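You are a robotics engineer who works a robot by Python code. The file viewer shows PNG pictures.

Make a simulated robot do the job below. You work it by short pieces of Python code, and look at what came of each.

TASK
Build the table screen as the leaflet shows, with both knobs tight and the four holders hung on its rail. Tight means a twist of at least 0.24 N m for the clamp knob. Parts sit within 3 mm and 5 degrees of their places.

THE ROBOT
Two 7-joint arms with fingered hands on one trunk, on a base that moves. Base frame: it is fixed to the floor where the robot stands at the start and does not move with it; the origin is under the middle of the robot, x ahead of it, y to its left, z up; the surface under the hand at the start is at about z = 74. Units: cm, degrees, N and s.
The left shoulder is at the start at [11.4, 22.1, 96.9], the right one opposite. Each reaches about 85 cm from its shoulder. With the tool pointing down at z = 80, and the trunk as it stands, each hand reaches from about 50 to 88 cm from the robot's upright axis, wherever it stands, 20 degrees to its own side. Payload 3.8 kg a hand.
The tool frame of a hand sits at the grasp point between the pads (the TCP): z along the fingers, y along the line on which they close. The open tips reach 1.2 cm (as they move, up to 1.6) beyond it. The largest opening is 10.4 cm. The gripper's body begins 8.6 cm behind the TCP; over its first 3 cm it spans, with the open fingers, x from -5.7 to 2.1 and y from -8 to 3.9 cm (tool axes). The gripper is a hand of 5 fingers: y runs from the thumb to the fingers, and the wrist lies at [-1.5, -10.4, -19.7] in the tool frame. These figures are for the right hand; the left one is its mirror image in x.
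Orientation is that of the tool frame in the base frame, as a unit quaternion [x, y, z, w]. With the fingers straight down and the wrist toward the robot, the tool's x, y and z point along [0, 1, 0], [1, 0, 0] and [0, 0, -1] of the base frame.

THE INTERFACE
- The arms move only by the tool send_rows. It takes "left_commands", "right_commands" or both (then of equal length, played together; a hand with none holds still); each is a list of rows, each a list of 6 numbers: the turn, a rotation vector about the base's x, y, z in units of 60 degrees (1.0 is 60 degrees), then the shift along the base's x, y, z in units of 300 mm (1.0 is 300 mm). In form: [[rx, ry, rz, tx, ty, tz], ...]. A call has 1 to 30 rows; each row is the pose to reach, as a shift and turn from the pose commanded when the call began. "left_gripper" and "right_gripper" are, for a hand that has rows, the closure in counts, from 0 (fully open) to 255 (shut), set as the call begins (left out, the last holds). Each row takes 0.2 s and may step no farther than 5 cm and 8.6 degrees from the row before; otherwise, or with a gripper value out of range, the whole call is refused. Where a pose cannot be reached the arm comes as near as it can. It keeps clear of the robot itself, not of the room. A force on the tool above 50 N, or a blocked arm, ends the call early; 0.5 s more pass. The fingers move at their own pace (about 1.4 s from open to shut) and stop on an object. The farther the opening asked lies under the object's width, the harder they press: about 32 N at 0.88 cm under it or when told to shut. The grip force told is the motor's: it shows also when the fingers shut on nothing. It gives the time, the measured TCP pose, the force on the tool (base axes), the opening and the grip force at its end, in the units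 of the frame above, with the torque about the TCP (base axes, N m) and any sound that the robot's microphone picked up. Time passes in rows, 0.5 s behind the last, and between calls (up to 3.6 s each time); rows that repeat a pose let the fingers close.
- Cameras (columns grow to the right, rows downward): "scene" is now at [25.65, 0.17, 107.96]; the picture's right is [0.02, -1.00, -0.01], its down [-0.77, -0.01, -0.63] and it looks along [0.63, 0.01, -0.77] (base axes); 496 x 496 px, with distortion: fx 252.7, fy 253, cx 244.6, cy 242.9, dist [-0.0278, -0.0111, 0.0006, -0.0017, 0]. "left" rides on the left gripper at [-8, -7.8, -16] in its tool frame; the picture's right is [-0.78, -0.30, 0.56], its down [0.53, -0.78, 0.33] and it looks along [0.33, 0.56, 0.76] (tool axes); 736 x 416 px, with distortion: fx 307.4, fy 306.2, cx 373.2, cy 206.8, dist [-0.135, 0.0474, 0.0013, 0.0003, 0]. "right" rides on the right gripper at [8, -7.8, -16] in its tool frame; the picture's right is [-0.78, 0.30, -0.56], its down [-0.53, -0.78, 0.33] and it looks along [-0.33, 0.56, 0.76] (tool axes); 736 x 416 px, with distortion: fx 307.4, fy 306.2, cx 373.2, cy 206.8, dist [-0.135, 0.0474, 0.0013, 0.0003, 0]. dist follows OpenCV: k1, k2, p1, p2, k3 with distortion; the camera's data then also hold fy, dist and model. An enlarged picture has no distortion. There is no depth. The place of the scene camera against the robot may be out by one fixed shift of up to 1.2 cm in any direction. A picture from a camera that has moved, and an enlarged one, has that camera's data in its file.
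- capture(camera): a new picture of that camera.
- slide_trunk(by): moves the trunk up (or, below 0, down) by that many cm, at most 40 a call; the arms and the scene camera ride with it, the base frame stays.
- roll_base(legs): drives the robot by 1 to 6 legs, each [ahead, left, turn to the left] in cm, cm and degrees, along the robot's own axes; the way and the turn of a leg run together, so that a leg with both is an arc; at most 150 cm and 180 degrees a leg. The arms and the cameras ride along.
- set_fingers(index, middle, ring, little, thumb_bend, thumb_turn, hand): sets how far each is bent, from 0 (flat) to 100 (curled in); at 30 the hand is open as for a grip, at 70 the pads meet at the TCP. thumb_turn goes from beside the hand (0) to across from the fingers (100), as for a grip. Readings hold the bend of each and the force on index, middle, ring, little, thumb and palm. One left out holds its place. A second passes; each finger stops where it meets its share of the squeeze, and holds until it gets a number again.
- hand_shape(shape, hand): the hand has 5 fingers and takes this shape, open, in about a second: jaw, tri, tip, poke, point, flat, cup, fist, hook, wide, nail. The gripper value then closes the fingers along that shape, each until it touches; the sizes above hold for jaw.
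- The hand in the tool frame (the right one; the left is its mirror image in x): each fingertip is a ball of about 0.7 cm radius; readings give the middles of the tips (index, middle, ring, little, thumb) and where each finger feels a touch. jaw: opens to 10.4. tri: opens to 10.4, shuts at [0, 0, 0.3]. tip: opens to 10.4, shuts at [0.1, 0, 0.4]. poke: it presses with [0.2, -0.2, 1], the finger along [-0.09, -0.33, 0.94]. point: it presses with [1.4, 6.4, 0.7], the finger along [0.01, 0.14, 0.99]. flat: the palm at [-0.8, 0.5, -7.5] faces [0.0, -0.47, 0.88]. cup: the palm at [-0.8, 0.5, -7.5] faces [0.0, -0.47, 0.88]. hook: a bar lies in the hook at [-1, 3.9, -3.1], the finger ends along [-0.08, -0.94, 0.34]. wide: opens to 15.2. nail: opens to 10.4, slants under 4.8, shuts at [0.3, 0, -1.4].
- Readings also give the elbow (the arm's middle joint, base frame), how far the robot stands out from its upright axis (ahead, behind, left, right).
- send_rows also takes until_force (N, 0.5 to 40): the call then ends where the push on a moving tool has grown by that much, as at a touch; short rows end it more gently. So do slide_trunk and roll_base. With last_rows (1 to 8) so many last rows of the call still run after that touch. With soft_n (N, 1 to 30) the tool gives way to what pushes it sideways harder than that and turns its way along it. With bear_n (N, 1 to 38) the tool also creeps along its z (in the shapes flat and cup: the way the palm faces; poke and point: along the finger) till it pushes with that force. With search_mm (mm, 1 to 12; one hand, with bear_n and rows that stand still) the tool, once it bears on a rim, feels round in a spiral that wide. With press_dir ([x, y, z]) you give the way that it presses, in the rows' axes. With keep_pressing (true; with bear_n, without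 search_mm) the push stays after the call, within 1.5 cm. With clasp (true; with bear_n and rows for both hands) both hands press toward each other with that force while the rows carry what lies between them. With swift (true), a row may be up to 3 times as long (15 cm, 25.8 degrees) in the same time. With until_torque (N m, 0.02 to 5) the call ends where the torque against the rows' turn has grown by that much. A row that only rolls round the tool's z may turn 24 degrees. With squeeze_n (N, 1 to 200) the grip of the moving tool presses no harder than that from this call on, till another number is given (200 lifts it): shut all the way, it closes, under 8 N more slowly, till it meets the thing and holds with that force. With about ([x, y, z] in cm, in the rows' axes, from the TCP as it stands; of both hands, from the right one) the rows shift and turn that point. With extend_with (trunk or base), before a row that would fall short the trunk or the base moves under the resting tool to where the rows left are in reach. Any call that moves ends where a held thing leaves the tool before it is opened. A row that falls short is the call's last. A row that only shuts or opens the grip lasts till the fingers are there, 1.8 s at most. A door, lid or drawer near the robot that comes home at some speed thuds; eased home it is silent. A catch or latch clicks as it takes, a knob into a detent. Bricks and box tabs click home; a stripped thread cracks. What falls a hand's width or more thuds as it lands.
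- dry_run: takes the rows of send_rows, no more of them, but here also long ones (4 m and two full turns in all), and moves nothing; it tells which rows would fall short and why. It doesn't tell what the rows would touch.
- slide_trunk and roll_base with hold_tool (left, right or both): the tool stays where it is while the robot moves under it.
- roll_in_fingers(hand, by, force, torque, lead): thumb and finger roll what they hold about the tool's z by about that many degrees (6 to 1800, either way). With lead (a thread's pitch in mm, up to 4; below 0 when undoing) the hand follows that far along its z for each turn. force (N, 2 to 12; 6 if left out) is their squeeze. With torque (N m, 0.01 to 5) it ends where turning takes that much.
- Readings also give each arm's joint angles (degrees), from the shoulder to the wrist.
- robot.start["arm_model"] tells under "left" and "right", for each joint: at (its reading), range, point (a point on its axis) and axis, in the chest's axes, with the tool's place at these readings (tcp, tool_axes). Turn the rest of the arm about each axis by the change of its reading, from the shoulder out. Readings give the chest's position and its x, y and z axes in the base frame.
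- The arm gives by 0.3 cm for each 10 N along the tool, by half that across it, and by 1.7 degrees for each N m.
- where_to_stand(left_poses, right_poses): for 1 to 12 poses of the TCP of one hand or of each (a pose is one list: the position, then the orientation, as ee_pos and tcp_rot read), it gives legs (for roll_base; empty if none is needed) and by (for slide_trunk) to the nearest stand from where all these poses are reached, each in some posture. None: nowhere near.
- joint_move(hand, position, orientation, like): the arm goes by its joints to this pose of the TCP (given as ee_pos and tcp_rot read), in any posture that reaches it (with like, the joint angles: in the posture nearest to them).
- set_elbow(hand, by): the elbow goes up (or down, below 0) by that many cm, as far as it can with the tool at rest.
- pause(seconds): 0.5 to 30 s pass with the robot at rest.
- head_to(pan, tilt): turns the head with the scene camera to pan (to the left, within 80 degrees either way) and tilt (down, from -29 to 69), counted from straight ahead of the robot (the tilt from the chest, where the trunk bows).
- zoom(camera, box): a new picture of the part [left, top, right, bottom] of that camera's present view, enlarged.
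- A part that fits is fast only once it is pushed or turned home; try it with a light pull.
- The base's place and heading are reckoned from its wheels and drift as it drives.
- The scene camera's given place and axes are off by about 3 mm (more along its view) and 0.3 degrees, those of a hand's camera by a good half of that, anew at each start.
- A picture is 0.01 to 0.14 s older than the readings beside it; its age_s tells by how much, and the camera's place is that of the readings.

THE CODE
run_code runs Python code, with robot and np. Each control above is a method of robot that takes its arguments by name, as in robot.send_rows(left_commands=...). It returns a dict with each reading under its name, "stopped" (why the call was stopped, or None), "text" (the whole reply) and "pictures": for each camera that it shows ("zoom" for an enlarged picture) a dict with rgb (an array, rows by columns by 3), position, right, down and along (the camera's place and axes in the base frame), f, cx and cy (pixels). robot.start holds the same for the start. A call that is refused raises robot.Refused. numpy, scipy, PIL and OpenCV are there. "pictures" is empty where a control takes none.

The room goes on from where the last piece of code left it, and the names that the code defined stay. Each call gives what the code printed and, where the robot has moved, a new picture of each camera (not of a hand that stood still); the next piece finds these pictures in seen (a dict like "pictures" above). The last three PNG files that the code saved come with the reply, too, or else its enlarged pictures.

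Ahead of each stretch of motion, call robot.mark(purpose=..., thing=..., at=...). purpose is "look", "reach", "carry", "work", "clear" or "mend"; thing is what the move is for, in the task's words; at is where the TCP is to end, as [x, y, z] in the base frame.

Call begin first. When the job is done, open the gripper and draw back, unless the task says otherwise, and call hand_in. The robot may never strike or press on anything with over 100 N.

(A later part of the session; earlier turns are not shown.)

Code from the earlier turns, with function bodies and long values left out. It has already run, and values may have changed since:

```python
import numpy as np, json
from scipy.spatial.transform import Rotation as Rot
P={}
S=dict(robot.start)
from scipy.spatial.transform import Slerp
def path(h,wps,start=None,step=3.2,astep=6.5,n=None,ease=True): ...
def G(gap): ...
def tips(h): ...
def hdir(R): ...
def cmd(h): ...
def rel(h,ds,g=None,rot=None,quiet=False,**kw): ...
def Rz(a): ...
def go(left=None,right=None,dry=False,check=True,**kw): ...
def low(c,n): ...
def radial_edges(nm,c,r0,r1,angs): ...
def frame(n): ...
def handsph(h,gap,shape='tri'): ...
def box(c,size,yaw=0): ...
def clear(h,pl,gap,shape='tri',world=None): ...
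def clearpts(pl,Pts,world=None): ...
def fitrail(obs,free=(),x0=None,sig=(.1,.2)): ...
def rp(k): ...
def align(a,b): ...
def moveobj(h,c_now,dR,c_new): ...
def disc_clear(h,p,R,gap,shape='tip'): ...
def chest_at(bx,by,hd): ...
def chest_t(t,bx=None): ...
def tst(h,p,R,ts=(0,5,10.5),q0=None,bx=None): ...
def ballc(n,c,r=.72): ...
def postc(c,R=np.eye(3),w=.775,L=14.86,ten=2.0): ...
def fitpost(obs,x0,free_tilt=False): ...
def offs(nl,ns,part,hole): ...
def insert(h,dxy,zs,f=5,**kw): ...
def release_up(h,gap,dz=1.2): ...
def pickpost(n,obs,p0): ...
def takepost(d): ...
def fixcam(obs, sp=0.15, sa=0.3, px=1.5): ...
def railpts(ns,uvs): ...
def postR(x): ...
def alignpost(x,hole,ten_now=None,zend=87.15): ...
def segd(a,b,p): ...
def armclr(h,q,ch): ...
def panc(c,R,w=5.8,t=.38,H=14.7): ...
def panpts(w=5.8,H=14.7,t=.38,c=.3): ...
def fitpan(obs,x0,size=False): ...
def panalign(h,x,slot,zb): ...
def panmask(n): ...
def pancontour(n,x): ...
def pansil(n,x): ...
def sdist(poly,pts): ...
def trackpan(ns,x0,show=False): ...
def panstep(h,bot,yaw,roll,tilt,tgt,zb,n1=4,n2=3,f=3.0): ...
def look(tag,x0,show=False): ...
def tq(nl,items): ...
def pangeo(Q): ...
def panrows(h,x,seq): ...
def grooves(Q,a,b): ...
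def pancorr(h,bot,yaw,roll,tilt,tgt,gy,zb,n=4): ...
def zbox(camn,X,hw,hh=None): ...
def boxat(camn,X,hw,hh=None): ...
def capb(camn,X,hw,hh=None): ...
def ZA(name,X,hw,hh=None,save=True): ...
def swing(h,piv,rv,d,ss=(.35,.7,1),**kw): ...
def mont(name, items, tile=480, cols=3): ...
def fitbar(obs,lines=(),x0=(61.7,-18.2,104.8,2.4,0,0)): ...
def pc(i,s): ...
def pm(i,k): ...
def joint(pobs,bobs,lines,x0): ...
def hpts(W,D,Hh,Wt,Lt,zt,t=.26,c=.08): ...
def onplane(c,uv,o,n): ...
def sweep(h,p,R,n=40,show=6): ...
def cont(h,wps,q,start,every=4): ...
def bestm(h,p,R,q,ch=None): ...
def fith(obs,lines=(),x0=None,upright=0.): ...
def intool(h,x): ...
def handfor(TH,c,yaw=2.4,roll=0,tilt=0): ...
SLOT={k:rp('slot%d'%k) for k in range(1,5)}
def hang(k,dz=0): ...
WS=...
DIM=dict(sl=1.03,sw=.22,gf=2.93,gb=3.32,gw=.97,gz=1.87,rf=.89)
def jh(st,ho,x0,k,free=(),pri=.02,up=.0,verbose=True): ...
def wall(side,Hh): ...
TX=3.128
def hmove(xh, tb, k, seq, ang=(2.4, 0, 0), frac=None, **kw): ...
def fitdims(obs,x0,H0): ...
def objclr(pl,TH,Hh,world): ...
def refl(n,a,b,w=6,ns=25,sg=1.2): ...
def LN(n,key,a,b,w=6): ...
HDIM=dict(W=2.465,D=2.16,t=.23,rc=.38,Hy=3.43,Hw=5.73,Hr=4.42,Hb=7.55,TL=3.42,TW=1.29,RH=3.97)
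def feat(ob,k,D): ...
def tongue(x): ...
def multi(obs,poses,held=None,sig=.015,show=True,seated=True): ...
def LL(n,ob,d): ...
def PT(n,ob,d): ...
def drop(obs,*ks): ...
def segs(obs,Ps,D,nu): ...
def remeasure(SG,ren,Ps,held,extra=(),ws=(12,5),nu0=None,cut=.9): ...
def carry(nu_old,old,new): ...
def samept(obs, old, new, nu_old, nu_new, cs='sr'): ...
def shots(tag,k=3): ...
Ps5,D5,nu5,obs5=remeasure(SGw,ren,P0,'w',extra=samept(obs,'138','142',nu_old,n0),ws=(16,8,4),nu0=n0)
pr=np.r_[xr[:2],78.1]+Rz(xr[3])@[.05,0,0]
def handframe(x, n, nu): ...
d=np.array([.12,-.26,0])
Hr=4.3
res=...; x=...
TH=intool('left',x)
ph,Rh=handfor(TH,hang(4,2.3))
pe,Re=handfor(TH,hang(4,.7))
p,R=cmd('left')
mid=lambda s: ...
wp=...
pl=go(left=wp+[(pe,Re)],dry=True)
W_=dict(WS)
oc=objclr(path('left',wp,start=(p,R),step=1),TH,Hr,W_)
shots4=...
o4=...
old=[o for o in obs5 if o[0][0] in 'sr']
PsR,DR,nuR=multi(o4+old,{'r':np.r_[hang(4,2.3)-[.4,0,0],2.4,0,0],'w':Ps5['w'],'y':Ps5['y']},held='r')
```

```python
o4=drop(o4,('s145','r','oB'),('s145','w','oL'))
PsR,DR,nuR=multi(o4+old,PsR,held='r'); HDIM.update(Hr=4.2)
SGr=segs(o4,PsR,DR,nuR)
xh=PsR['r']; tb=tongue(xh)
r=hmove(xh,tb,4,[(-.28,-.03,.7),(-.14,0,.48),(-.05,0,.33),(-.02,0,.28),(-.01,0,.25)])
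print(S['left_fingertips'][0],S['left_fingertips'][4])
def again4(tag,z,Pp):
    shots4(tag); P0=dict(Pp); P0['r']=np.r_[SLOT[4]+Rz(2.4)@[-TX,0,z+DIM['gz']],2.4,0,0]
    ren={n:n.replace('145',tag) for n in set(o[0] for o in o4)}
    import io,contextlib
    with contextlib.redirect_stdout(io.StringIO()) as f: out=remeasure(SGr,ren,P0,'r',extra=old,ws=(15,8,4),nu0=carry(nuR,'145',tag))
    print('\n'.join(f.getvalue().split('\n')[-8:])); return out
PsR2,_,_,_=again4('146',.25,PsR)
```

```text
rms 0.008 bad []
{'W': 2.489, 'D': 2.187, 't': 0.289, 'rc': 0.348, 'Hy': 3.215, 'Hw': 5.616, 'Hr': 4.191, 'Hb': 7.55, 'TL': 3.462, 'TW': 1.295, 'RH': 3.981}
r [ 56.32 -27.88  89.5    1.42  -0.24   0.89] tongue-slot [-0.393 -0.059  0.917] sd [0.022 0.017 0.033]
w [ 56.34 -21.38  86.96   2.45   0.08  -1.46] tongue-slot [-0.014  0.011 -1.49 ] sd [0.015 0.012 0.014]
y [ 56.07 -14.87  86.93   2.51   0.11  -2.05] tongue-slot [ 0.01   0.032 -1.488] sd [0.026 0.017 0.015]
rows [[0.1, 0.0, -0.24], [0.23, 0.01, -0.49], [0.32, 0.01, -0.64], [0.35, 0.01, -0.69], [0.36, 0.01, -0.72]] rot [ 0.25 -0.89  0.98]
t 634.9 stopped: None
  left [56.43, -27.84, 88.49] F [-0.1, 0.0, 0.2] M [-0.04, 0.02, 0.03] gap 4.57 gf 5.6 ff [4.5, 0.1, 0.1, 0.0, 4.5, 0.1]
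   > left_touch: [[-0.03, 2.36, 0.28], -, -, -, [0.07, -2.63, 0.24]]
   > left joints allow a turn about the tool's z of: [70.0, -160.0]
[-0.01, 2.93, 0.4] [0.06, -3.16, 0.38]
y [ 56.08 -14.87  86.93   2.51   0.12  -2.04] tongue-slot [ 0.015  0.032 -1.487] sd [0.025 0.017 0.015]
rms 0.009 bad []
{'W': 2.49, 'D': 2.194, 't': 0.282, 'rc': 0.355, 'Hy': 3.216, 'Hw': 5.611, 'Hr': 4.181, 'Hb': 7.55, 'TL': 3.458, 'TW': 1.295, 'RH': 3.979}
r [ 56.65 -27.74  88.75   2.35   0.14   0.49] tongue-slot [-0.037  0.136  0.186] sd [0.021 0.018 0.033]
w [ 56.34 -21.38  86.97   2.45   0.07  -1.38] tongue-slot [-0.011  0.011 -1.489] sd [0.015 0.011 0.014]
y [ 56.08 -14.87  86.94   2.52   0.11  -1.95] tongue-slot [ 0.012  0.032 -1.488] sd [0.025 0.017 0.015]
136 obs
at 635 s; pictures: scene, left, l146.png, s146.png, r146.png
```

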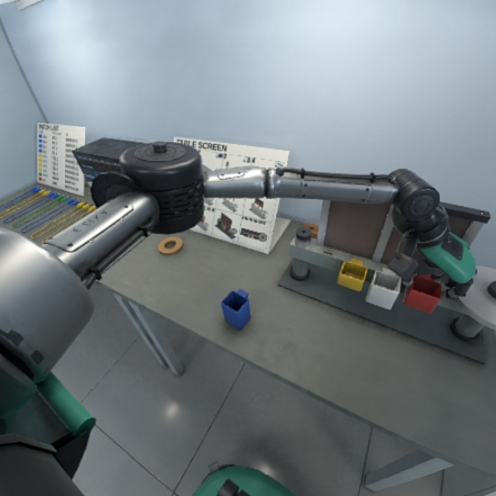

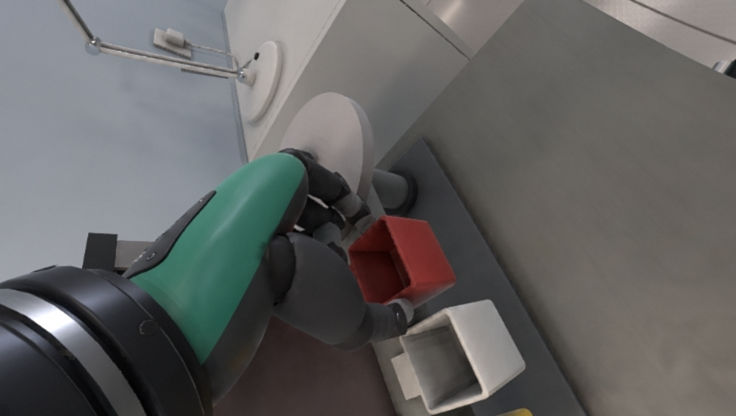

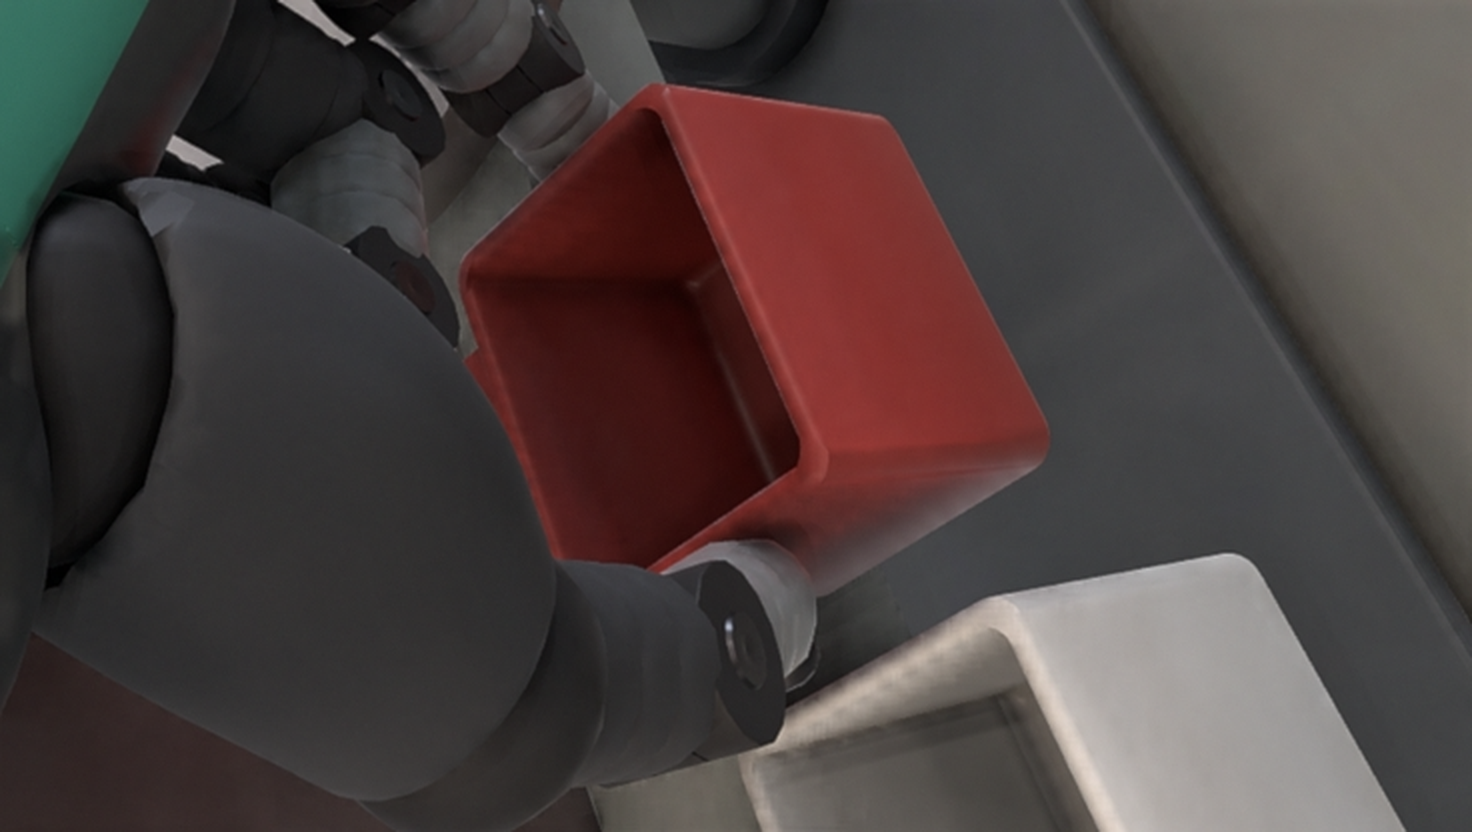

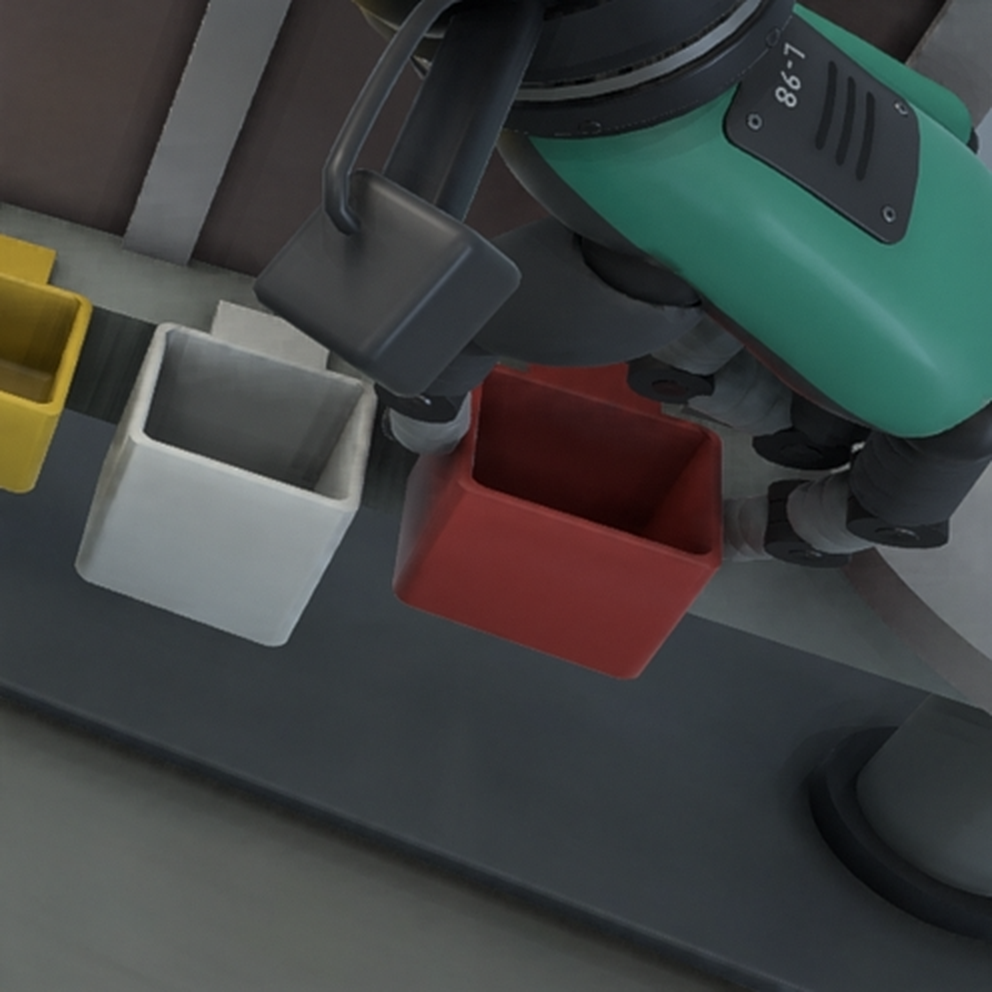

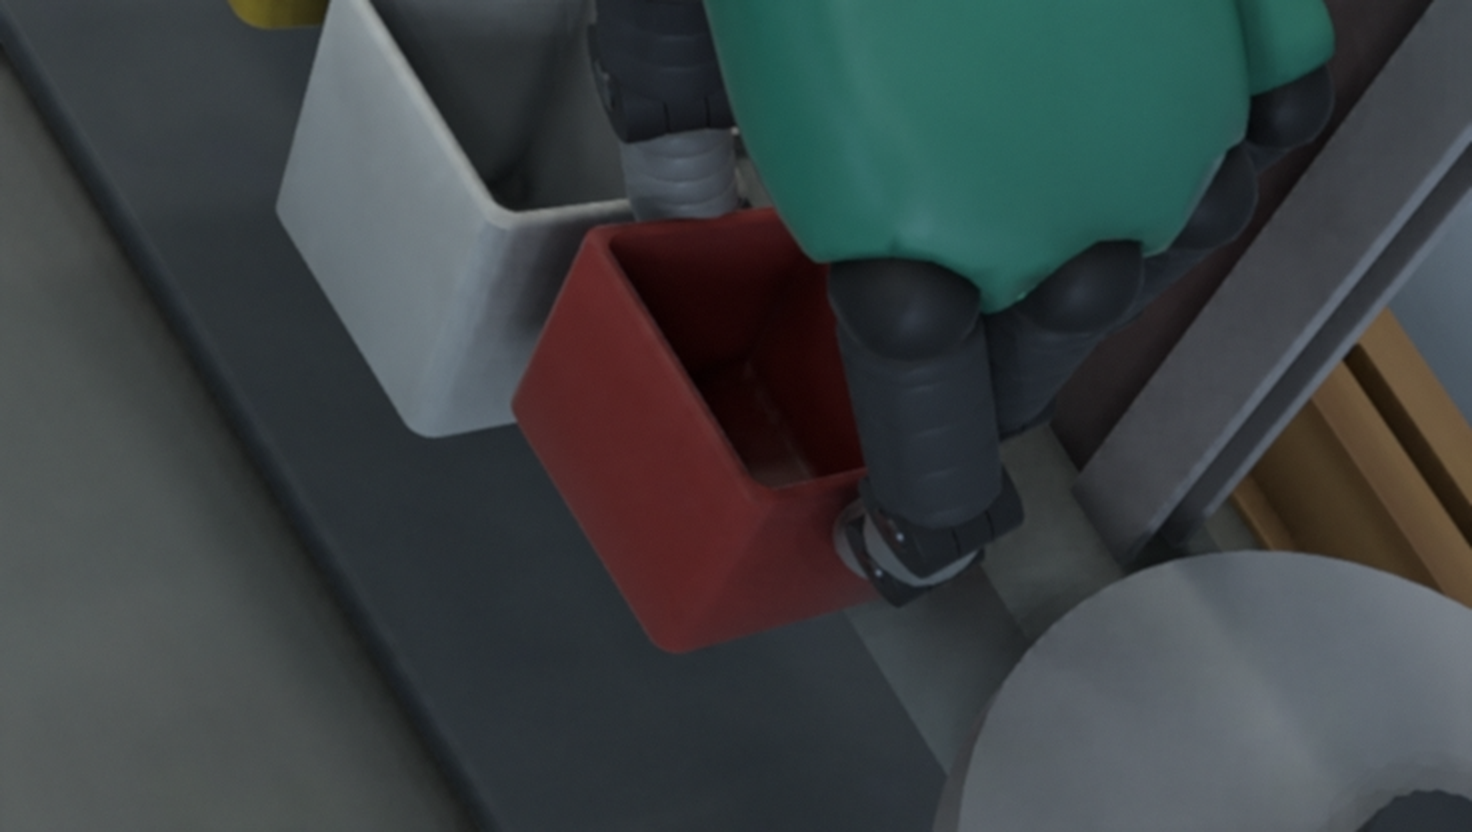

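```python
xh=PsR2['r']; tb=tongue(xh)
r=hmove(xh,tb,4,[(-.02,.07,.19),(-.005,.01,.18),(0,0,.16)],ang=(2.4,0,.2))
print(S['left_fingertips'][0],S['left_fingertips'][4])
PsR3,_,_,_=again4('147',.16,PsR2)
```

```text
rows [[0.02, -0.06, -0.0], [0.03, -0.12, -0.02], [0.03, -0.13, -0.04]] rot [-0.14 -0.29  0.05]
t 635.8 stopped: None
  left [56.64, -28.06, 88.32] F [0.3, 0.2, 0.2] M [0.02, 0.0, 0.02] gap 4.59 gf 5.0 ff [4.5, 0.0, 0.1, 0.0, 4.6, 0.1]
   > left_touch: [[-0.02, 2.42, 0.42], -, -, -, [-0.04, -2.55, 0.22]]
   > left joints allow a turn about the tool's z of: [70.0, -160.0]
[-0.01, 2.93, 0.4] [0.01, -3.21, 0.32]
y [ 56.08 -14.87  86.94   2.53   0.12  -2.01] tongue-slot [ 0.014  0.034 -1.487] sd [0.025 0.018 0.015]
rms 0.010 bad [(('r147', 'r', 'oL'), np.float64(-0.07))]
{'W': 2.489, 'D': 2.192, 't': 0.282, 'rc': 0.356, 'Hy': 3.22, 'Hw': 5.611, 'Hr': 4.181, 'Hb': 7.55, 'TL': 3.454, 'TW': 1.298, 'RH': 3.98}
r [ 56.66 -27.93  88.73   2.51  -0.03  -0.13] tongue-slot [-0.021 -0.053  0.2  ] sd [0.022 0.018 0.034]
w [ 56.34 -21.38  86.97   2.44   0.07  -1.37] tongue-slot [-0.012  0.011 -1.491] sd [0.015 0.012 0.015]
y [ 56.08 -14.87  86.94   2.53   0.12  -1.99] tongue-slot [ 0.015  0.034 -1.487] sd [0.025 0.018 0.015]
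132 obs
at 636 s; pictures: scene, l147.png, s147.png, r147.png
```

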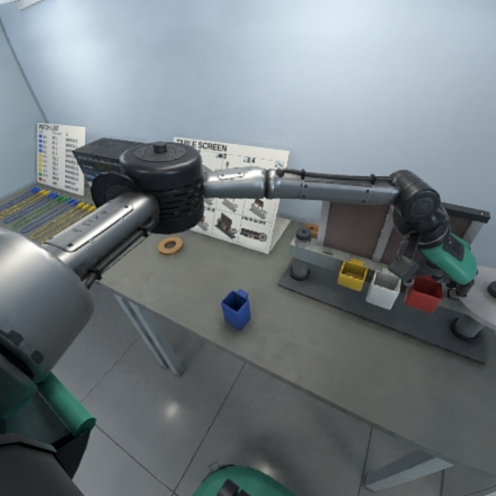

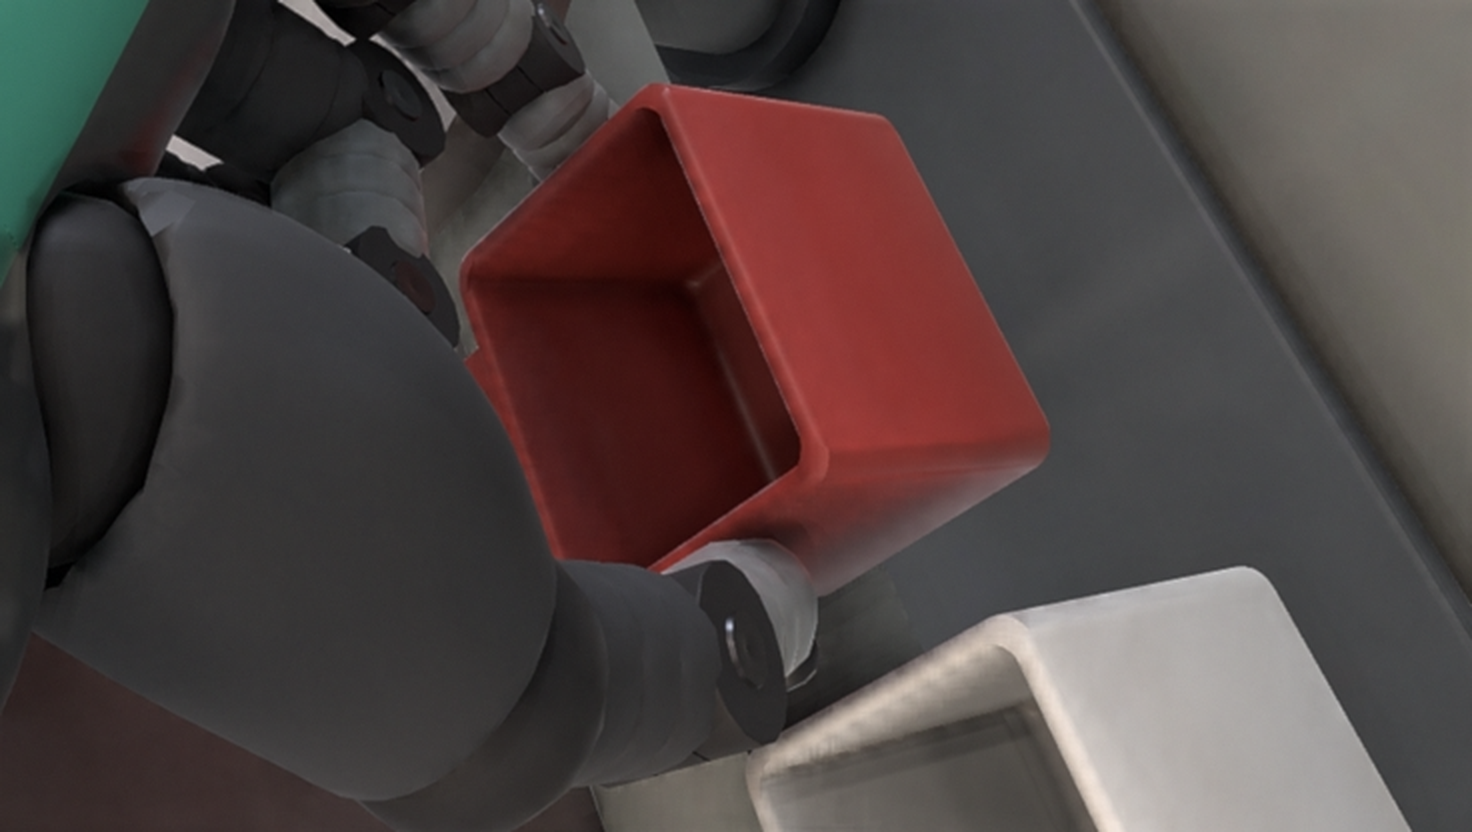

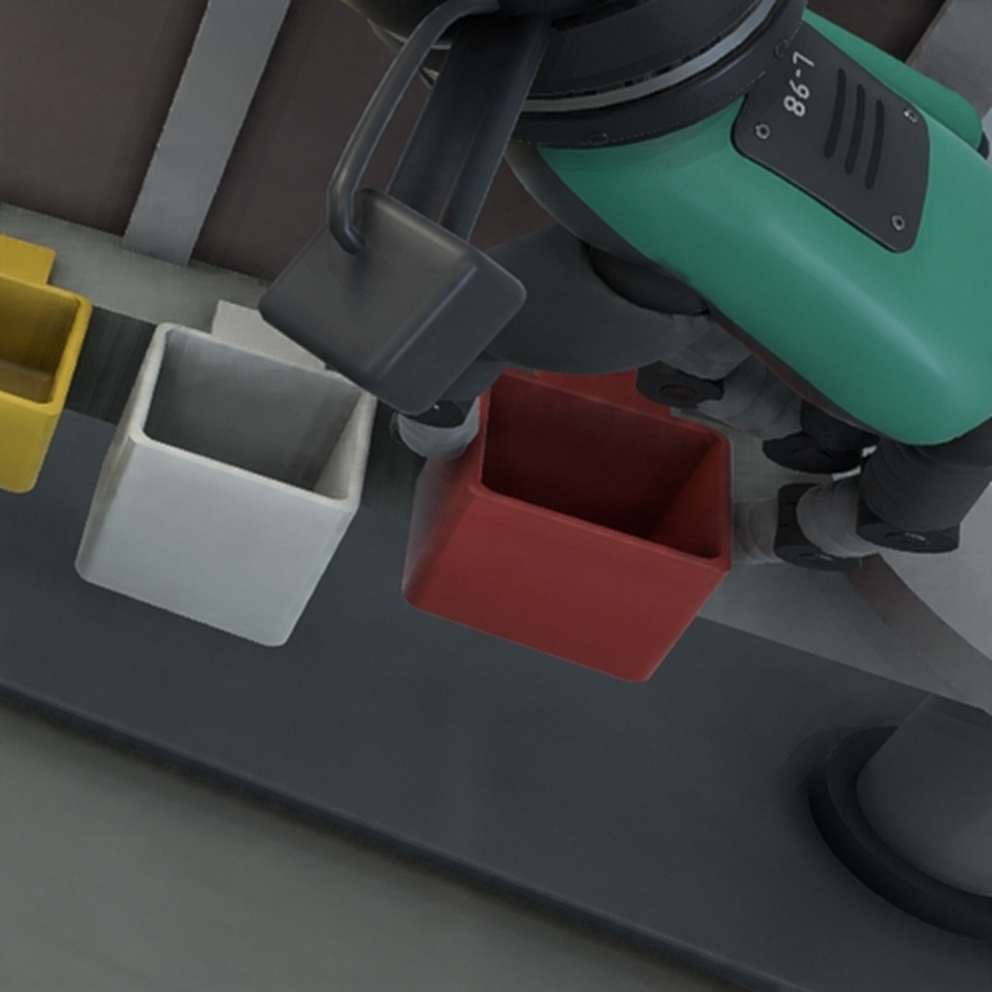

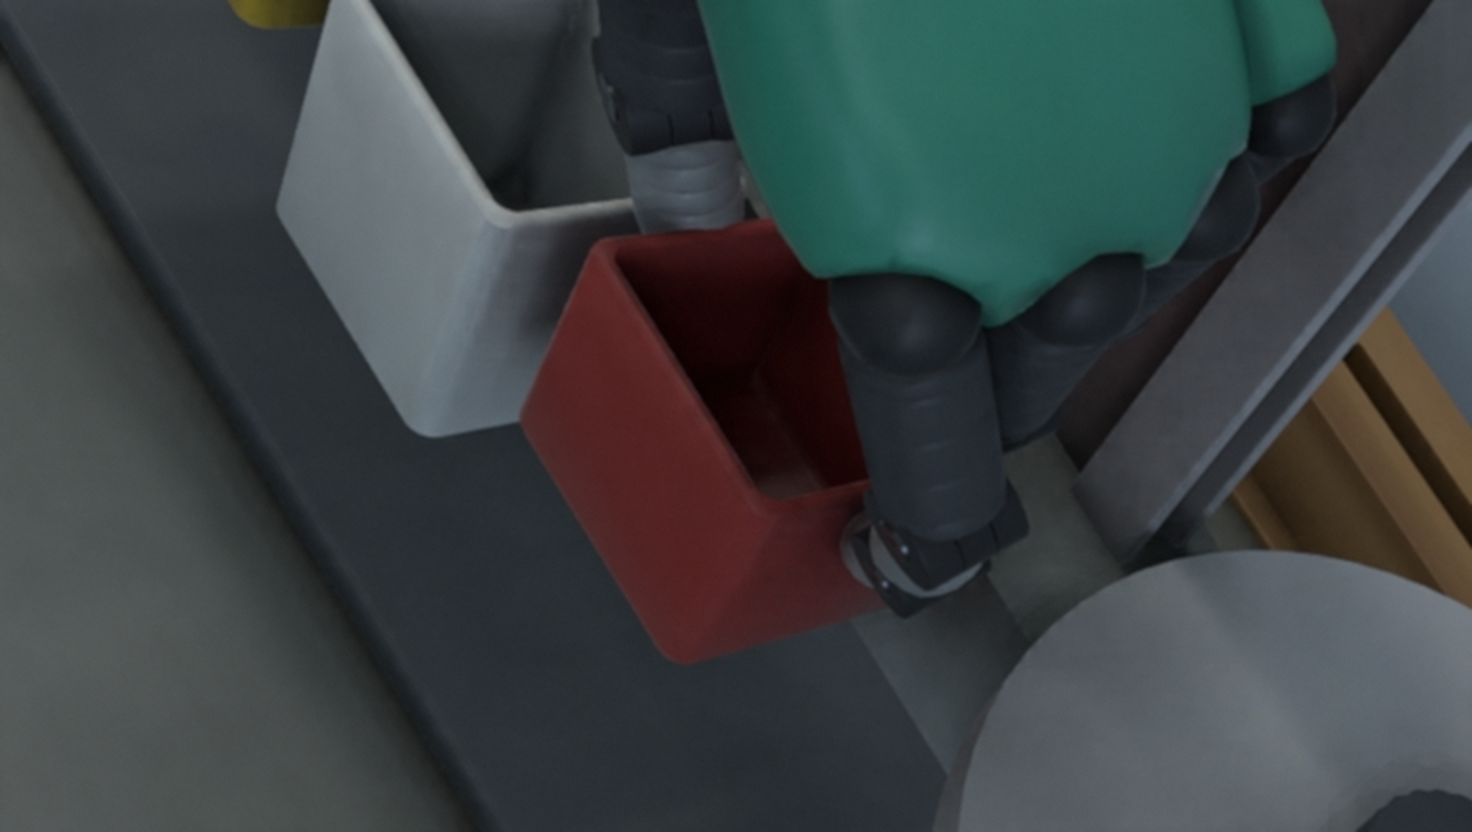

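```python
xh=PsR3['r']; tb=tongue(xh)
r=hmove(xh,tb,4,[(-.005,-.01,.12),(-.005,-.005,0),(-.005,-.005,-.15),(-.005,-.005,-.4),(-.005,-.005,-.7)],ang=(2.45,0,0),until_force=2.5)
print(S['left_fingertips'][0],S['left_fingertips'][4])
PsR4,_,_,_=again4('148',-.7 if not r['stopped'] else 0,PsR3)
```

```text
rows [[0.02, 0.04, -0.08], [0.02, 0.05, -0.19], [0.02, 0.05, -0.34], [0.02, 0.05, -0.59], [0.02, 0.05, -0.89]] rot [ 0.03  0.13 -0.06]
t 637.3 stopped: None
  left [56.64, -28.04, 87.58] F [0.4, 0.3, 0.3] M [0.01, 0.0, -0.01] gap 4.43 gf 4.7 ff [4.3, 0.1, 0.0, 0.0, 4.4, 0.1]
   > left_touch: [[-0.05, 2.48, 0.4], -, -, -, [0.0, -2.58, 0.19]]
   > left joints allow a turn about the tool's z of: [70.0, -160.0]
[0.04, 2.83, 0.34] [-0.05, -2.97, 0.31]
y [ 56.08 -14.87  86.94   2.53   0.11  -1.96] tongue-slot [ 0.013  0.033 -1.486] sd [0.025 0.018 0.015]
rms 0.010 bad [(('s148', 'w', 'tR'), np.float64(0.05))]
{'W': 2.49, 'D': 2.189, 't': 0.277, 'rc': 0.35, 'Hy': 3.224, 'Hw': 5.614, 'Hr': 4.202, 'Hb': 7.55, 'TL': 3.454, 'TW': 1.295, 'RH': 3.978}
r [ 56.66 -27.94  87.79   2.37   0.99  -0.07] tongue-slot [-0.022 -0.035 -0.739] sd [0.021 0.018 0.034]
w [ 56.34 -21.38  86.97   2.5    0.09  -1.34] tongue-slot [-0.012  0.015 -1.491] sd [0.015 0.012 0.015]
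y [ 56.08 -14.87  86.94   2.52   0.11  -1.96] tongue-slot [ 0.013  0.032 -1.487] sd [0.025 0.017 0.015]
132 obs
at 637 s; pictures: scene, left, l148.png, s148.png, r148.png
```

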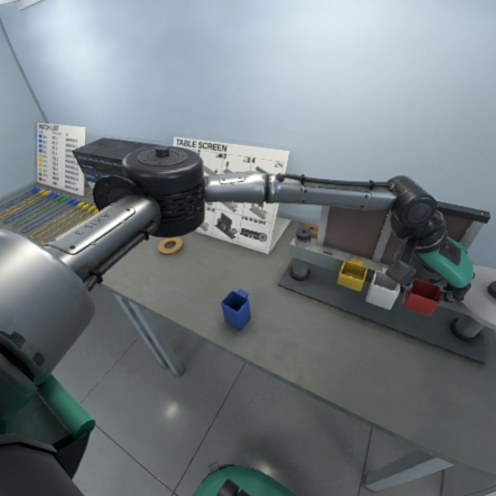

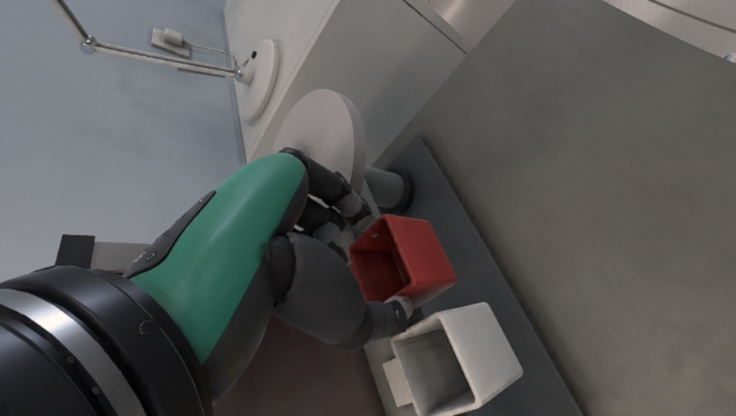

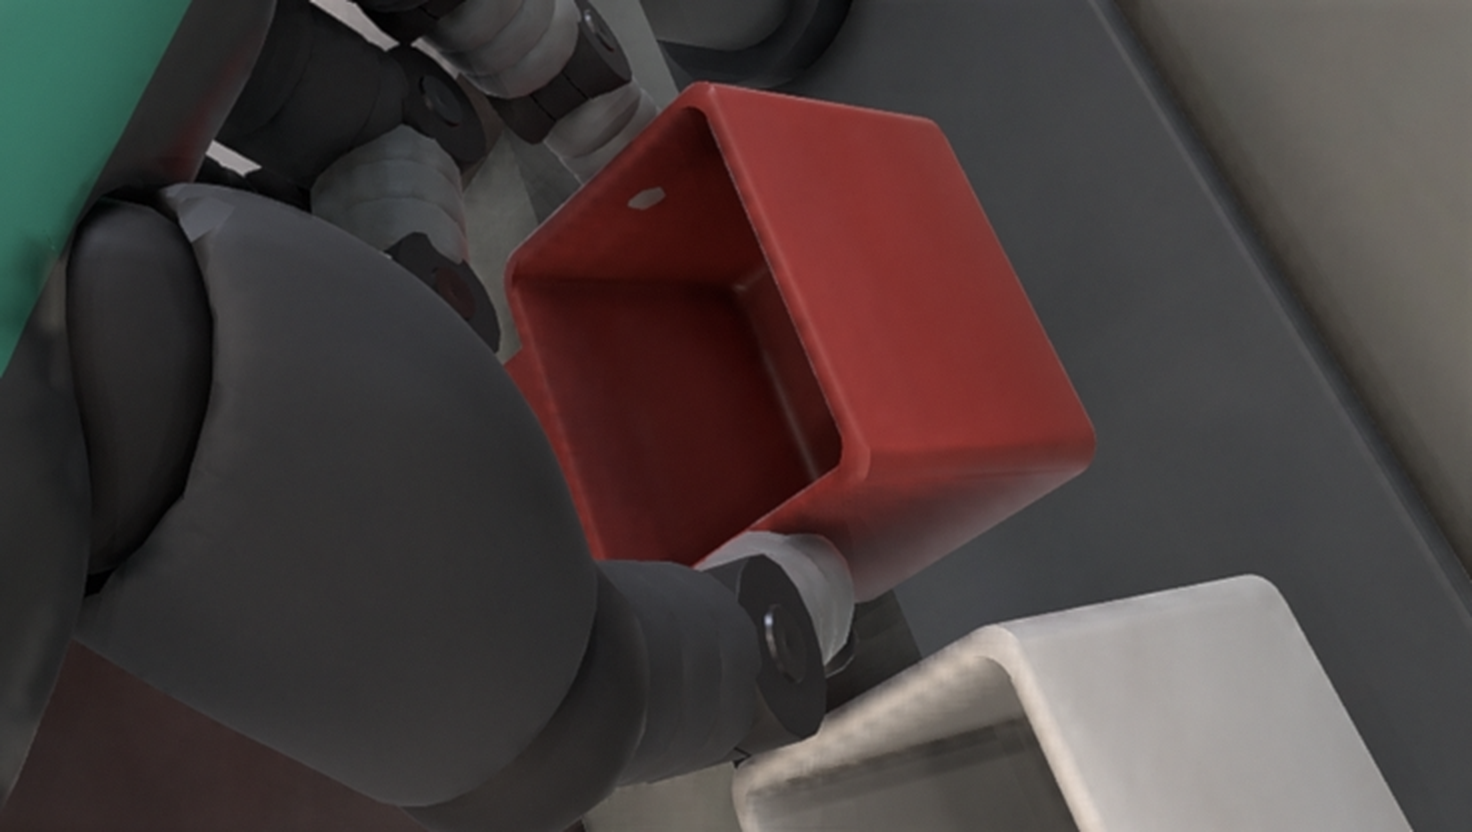

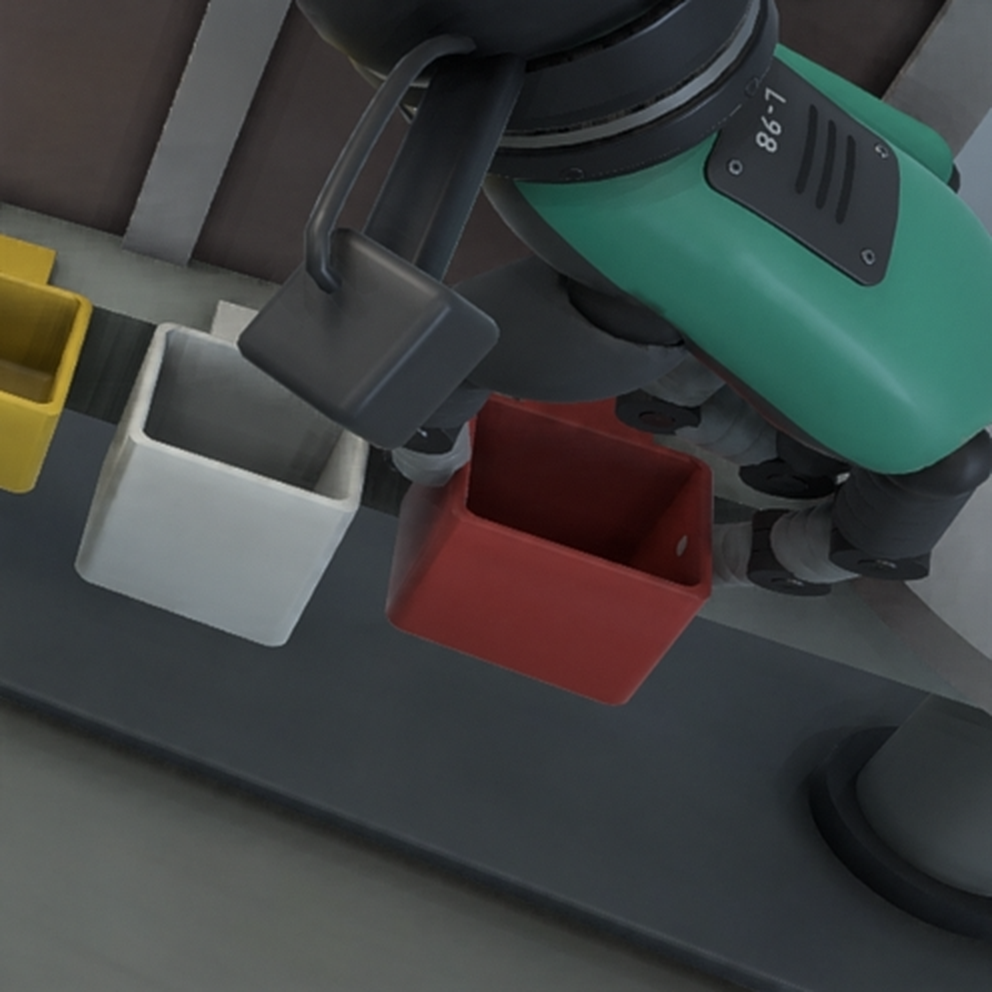

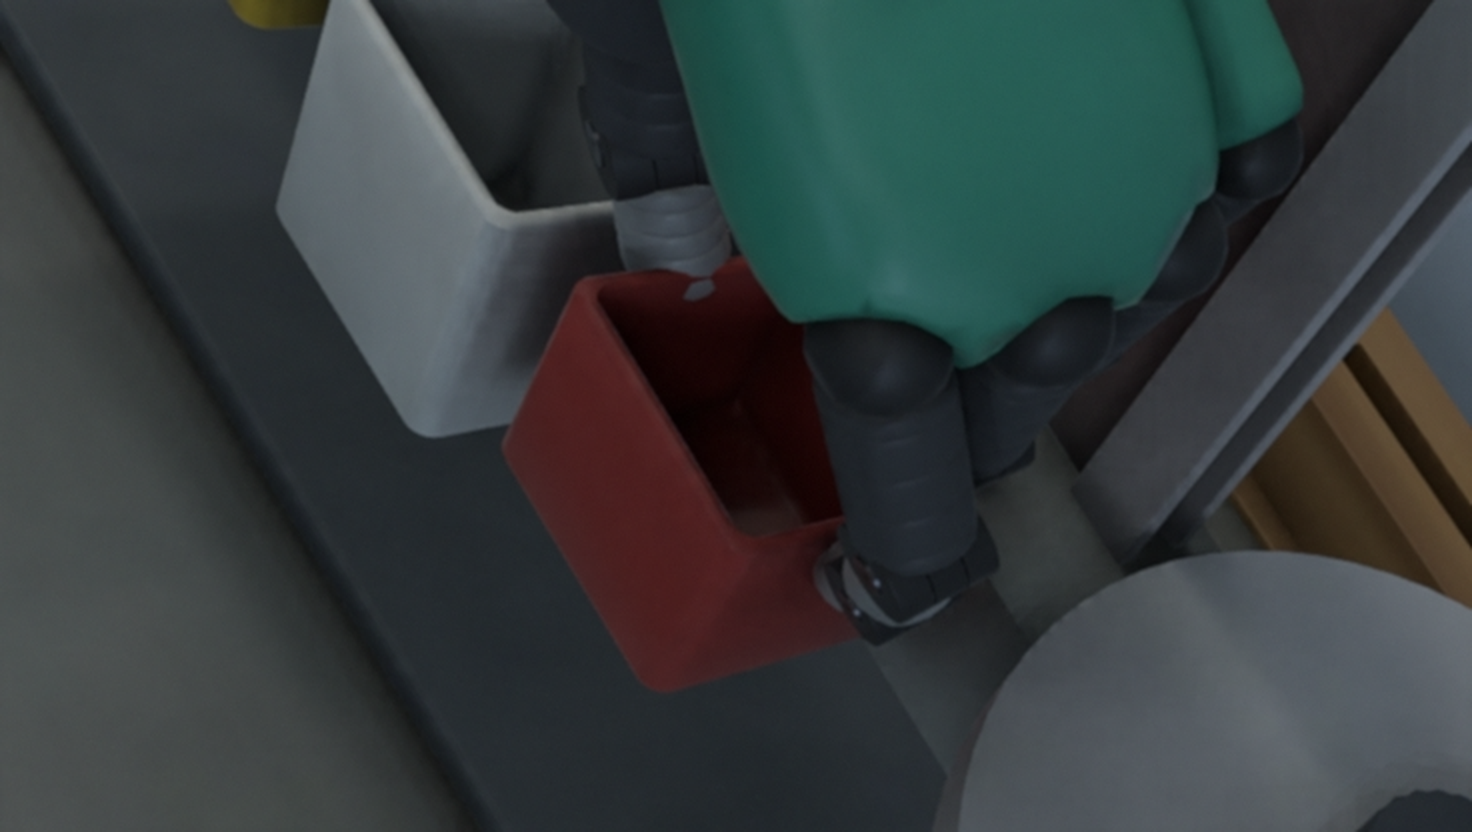

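```python
robot.mark(purpose='clear',thing='red holder',at=[55.4,-27.7,91])
r=rel('left',[[0,0,0]],g=G(5.2))
print(S['left_fingertips'][0],S['left_fingertips'][4])
Pp=dict(PsR4); PsR5,_,_,_=again4('149',-1.52,Pp)
```

```text
t 638.6 stopped: None
  left [56.47, -28.08, 87.57] F [0.1, 0.5, 0.8] M [0.05, 0.01, 0.0] gap 5.08 gf 0.0 ff [0.0, 0.1, 0.0, 0.0, 0.0, 0.1]
   > left_mean force: [0.05, -0.08, 0.08]
   > right_mean force: [-0.49, -0.02, -0.21]
   > left joints allow a turn about the tool's z of: [70.0, -160.0]
[0.02, 3.26, 0.37] [-0.01, -3.3, 0.34]
y [ 56.08 -14.87  86.94   2.53   0.12  -1.98] tongue-slot [ 0.014  0.033 -1.487] sd [0.025 0.017 0.015]
rms 0.012 bad [(('s149', 'w', 'tR'), np.float64(0.1)), (('r149', 'rail', 'edgeb'), np.float64(0.05))]
{'W': 2.491, 'D': 2.185, 't': 0.276, 'rc': 0.349, 'Hy': 3.228, 'Hw': 5.616, 'Hr': 4.21, 'Hb': 7.55, 'TL': 3.455, 'TW': 1.293, 'RH': 3.977}
r [ 56.63 -27.89  86.96   2.53   0.21  -1.15] tongue-slot [-0.016 -0.    -1.507] sd [0.02  0.017 0.03 ]
w [ 56.34 -21.37  86.97   2.47   0.08  -1.33] tongue-slot [-0.015  0.015 -1.491] sd [0.015 0.012 0.015]
y [ 56.07 -14.87  86.94   2.5    0.11  -1.97] tongue-slot [ 0.012  0.031 -1.487] sd [0.025 0.017 0.015]
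132 obs
at 639 s; pictures: scene, left, l149.png, s149.png, r149.png
```

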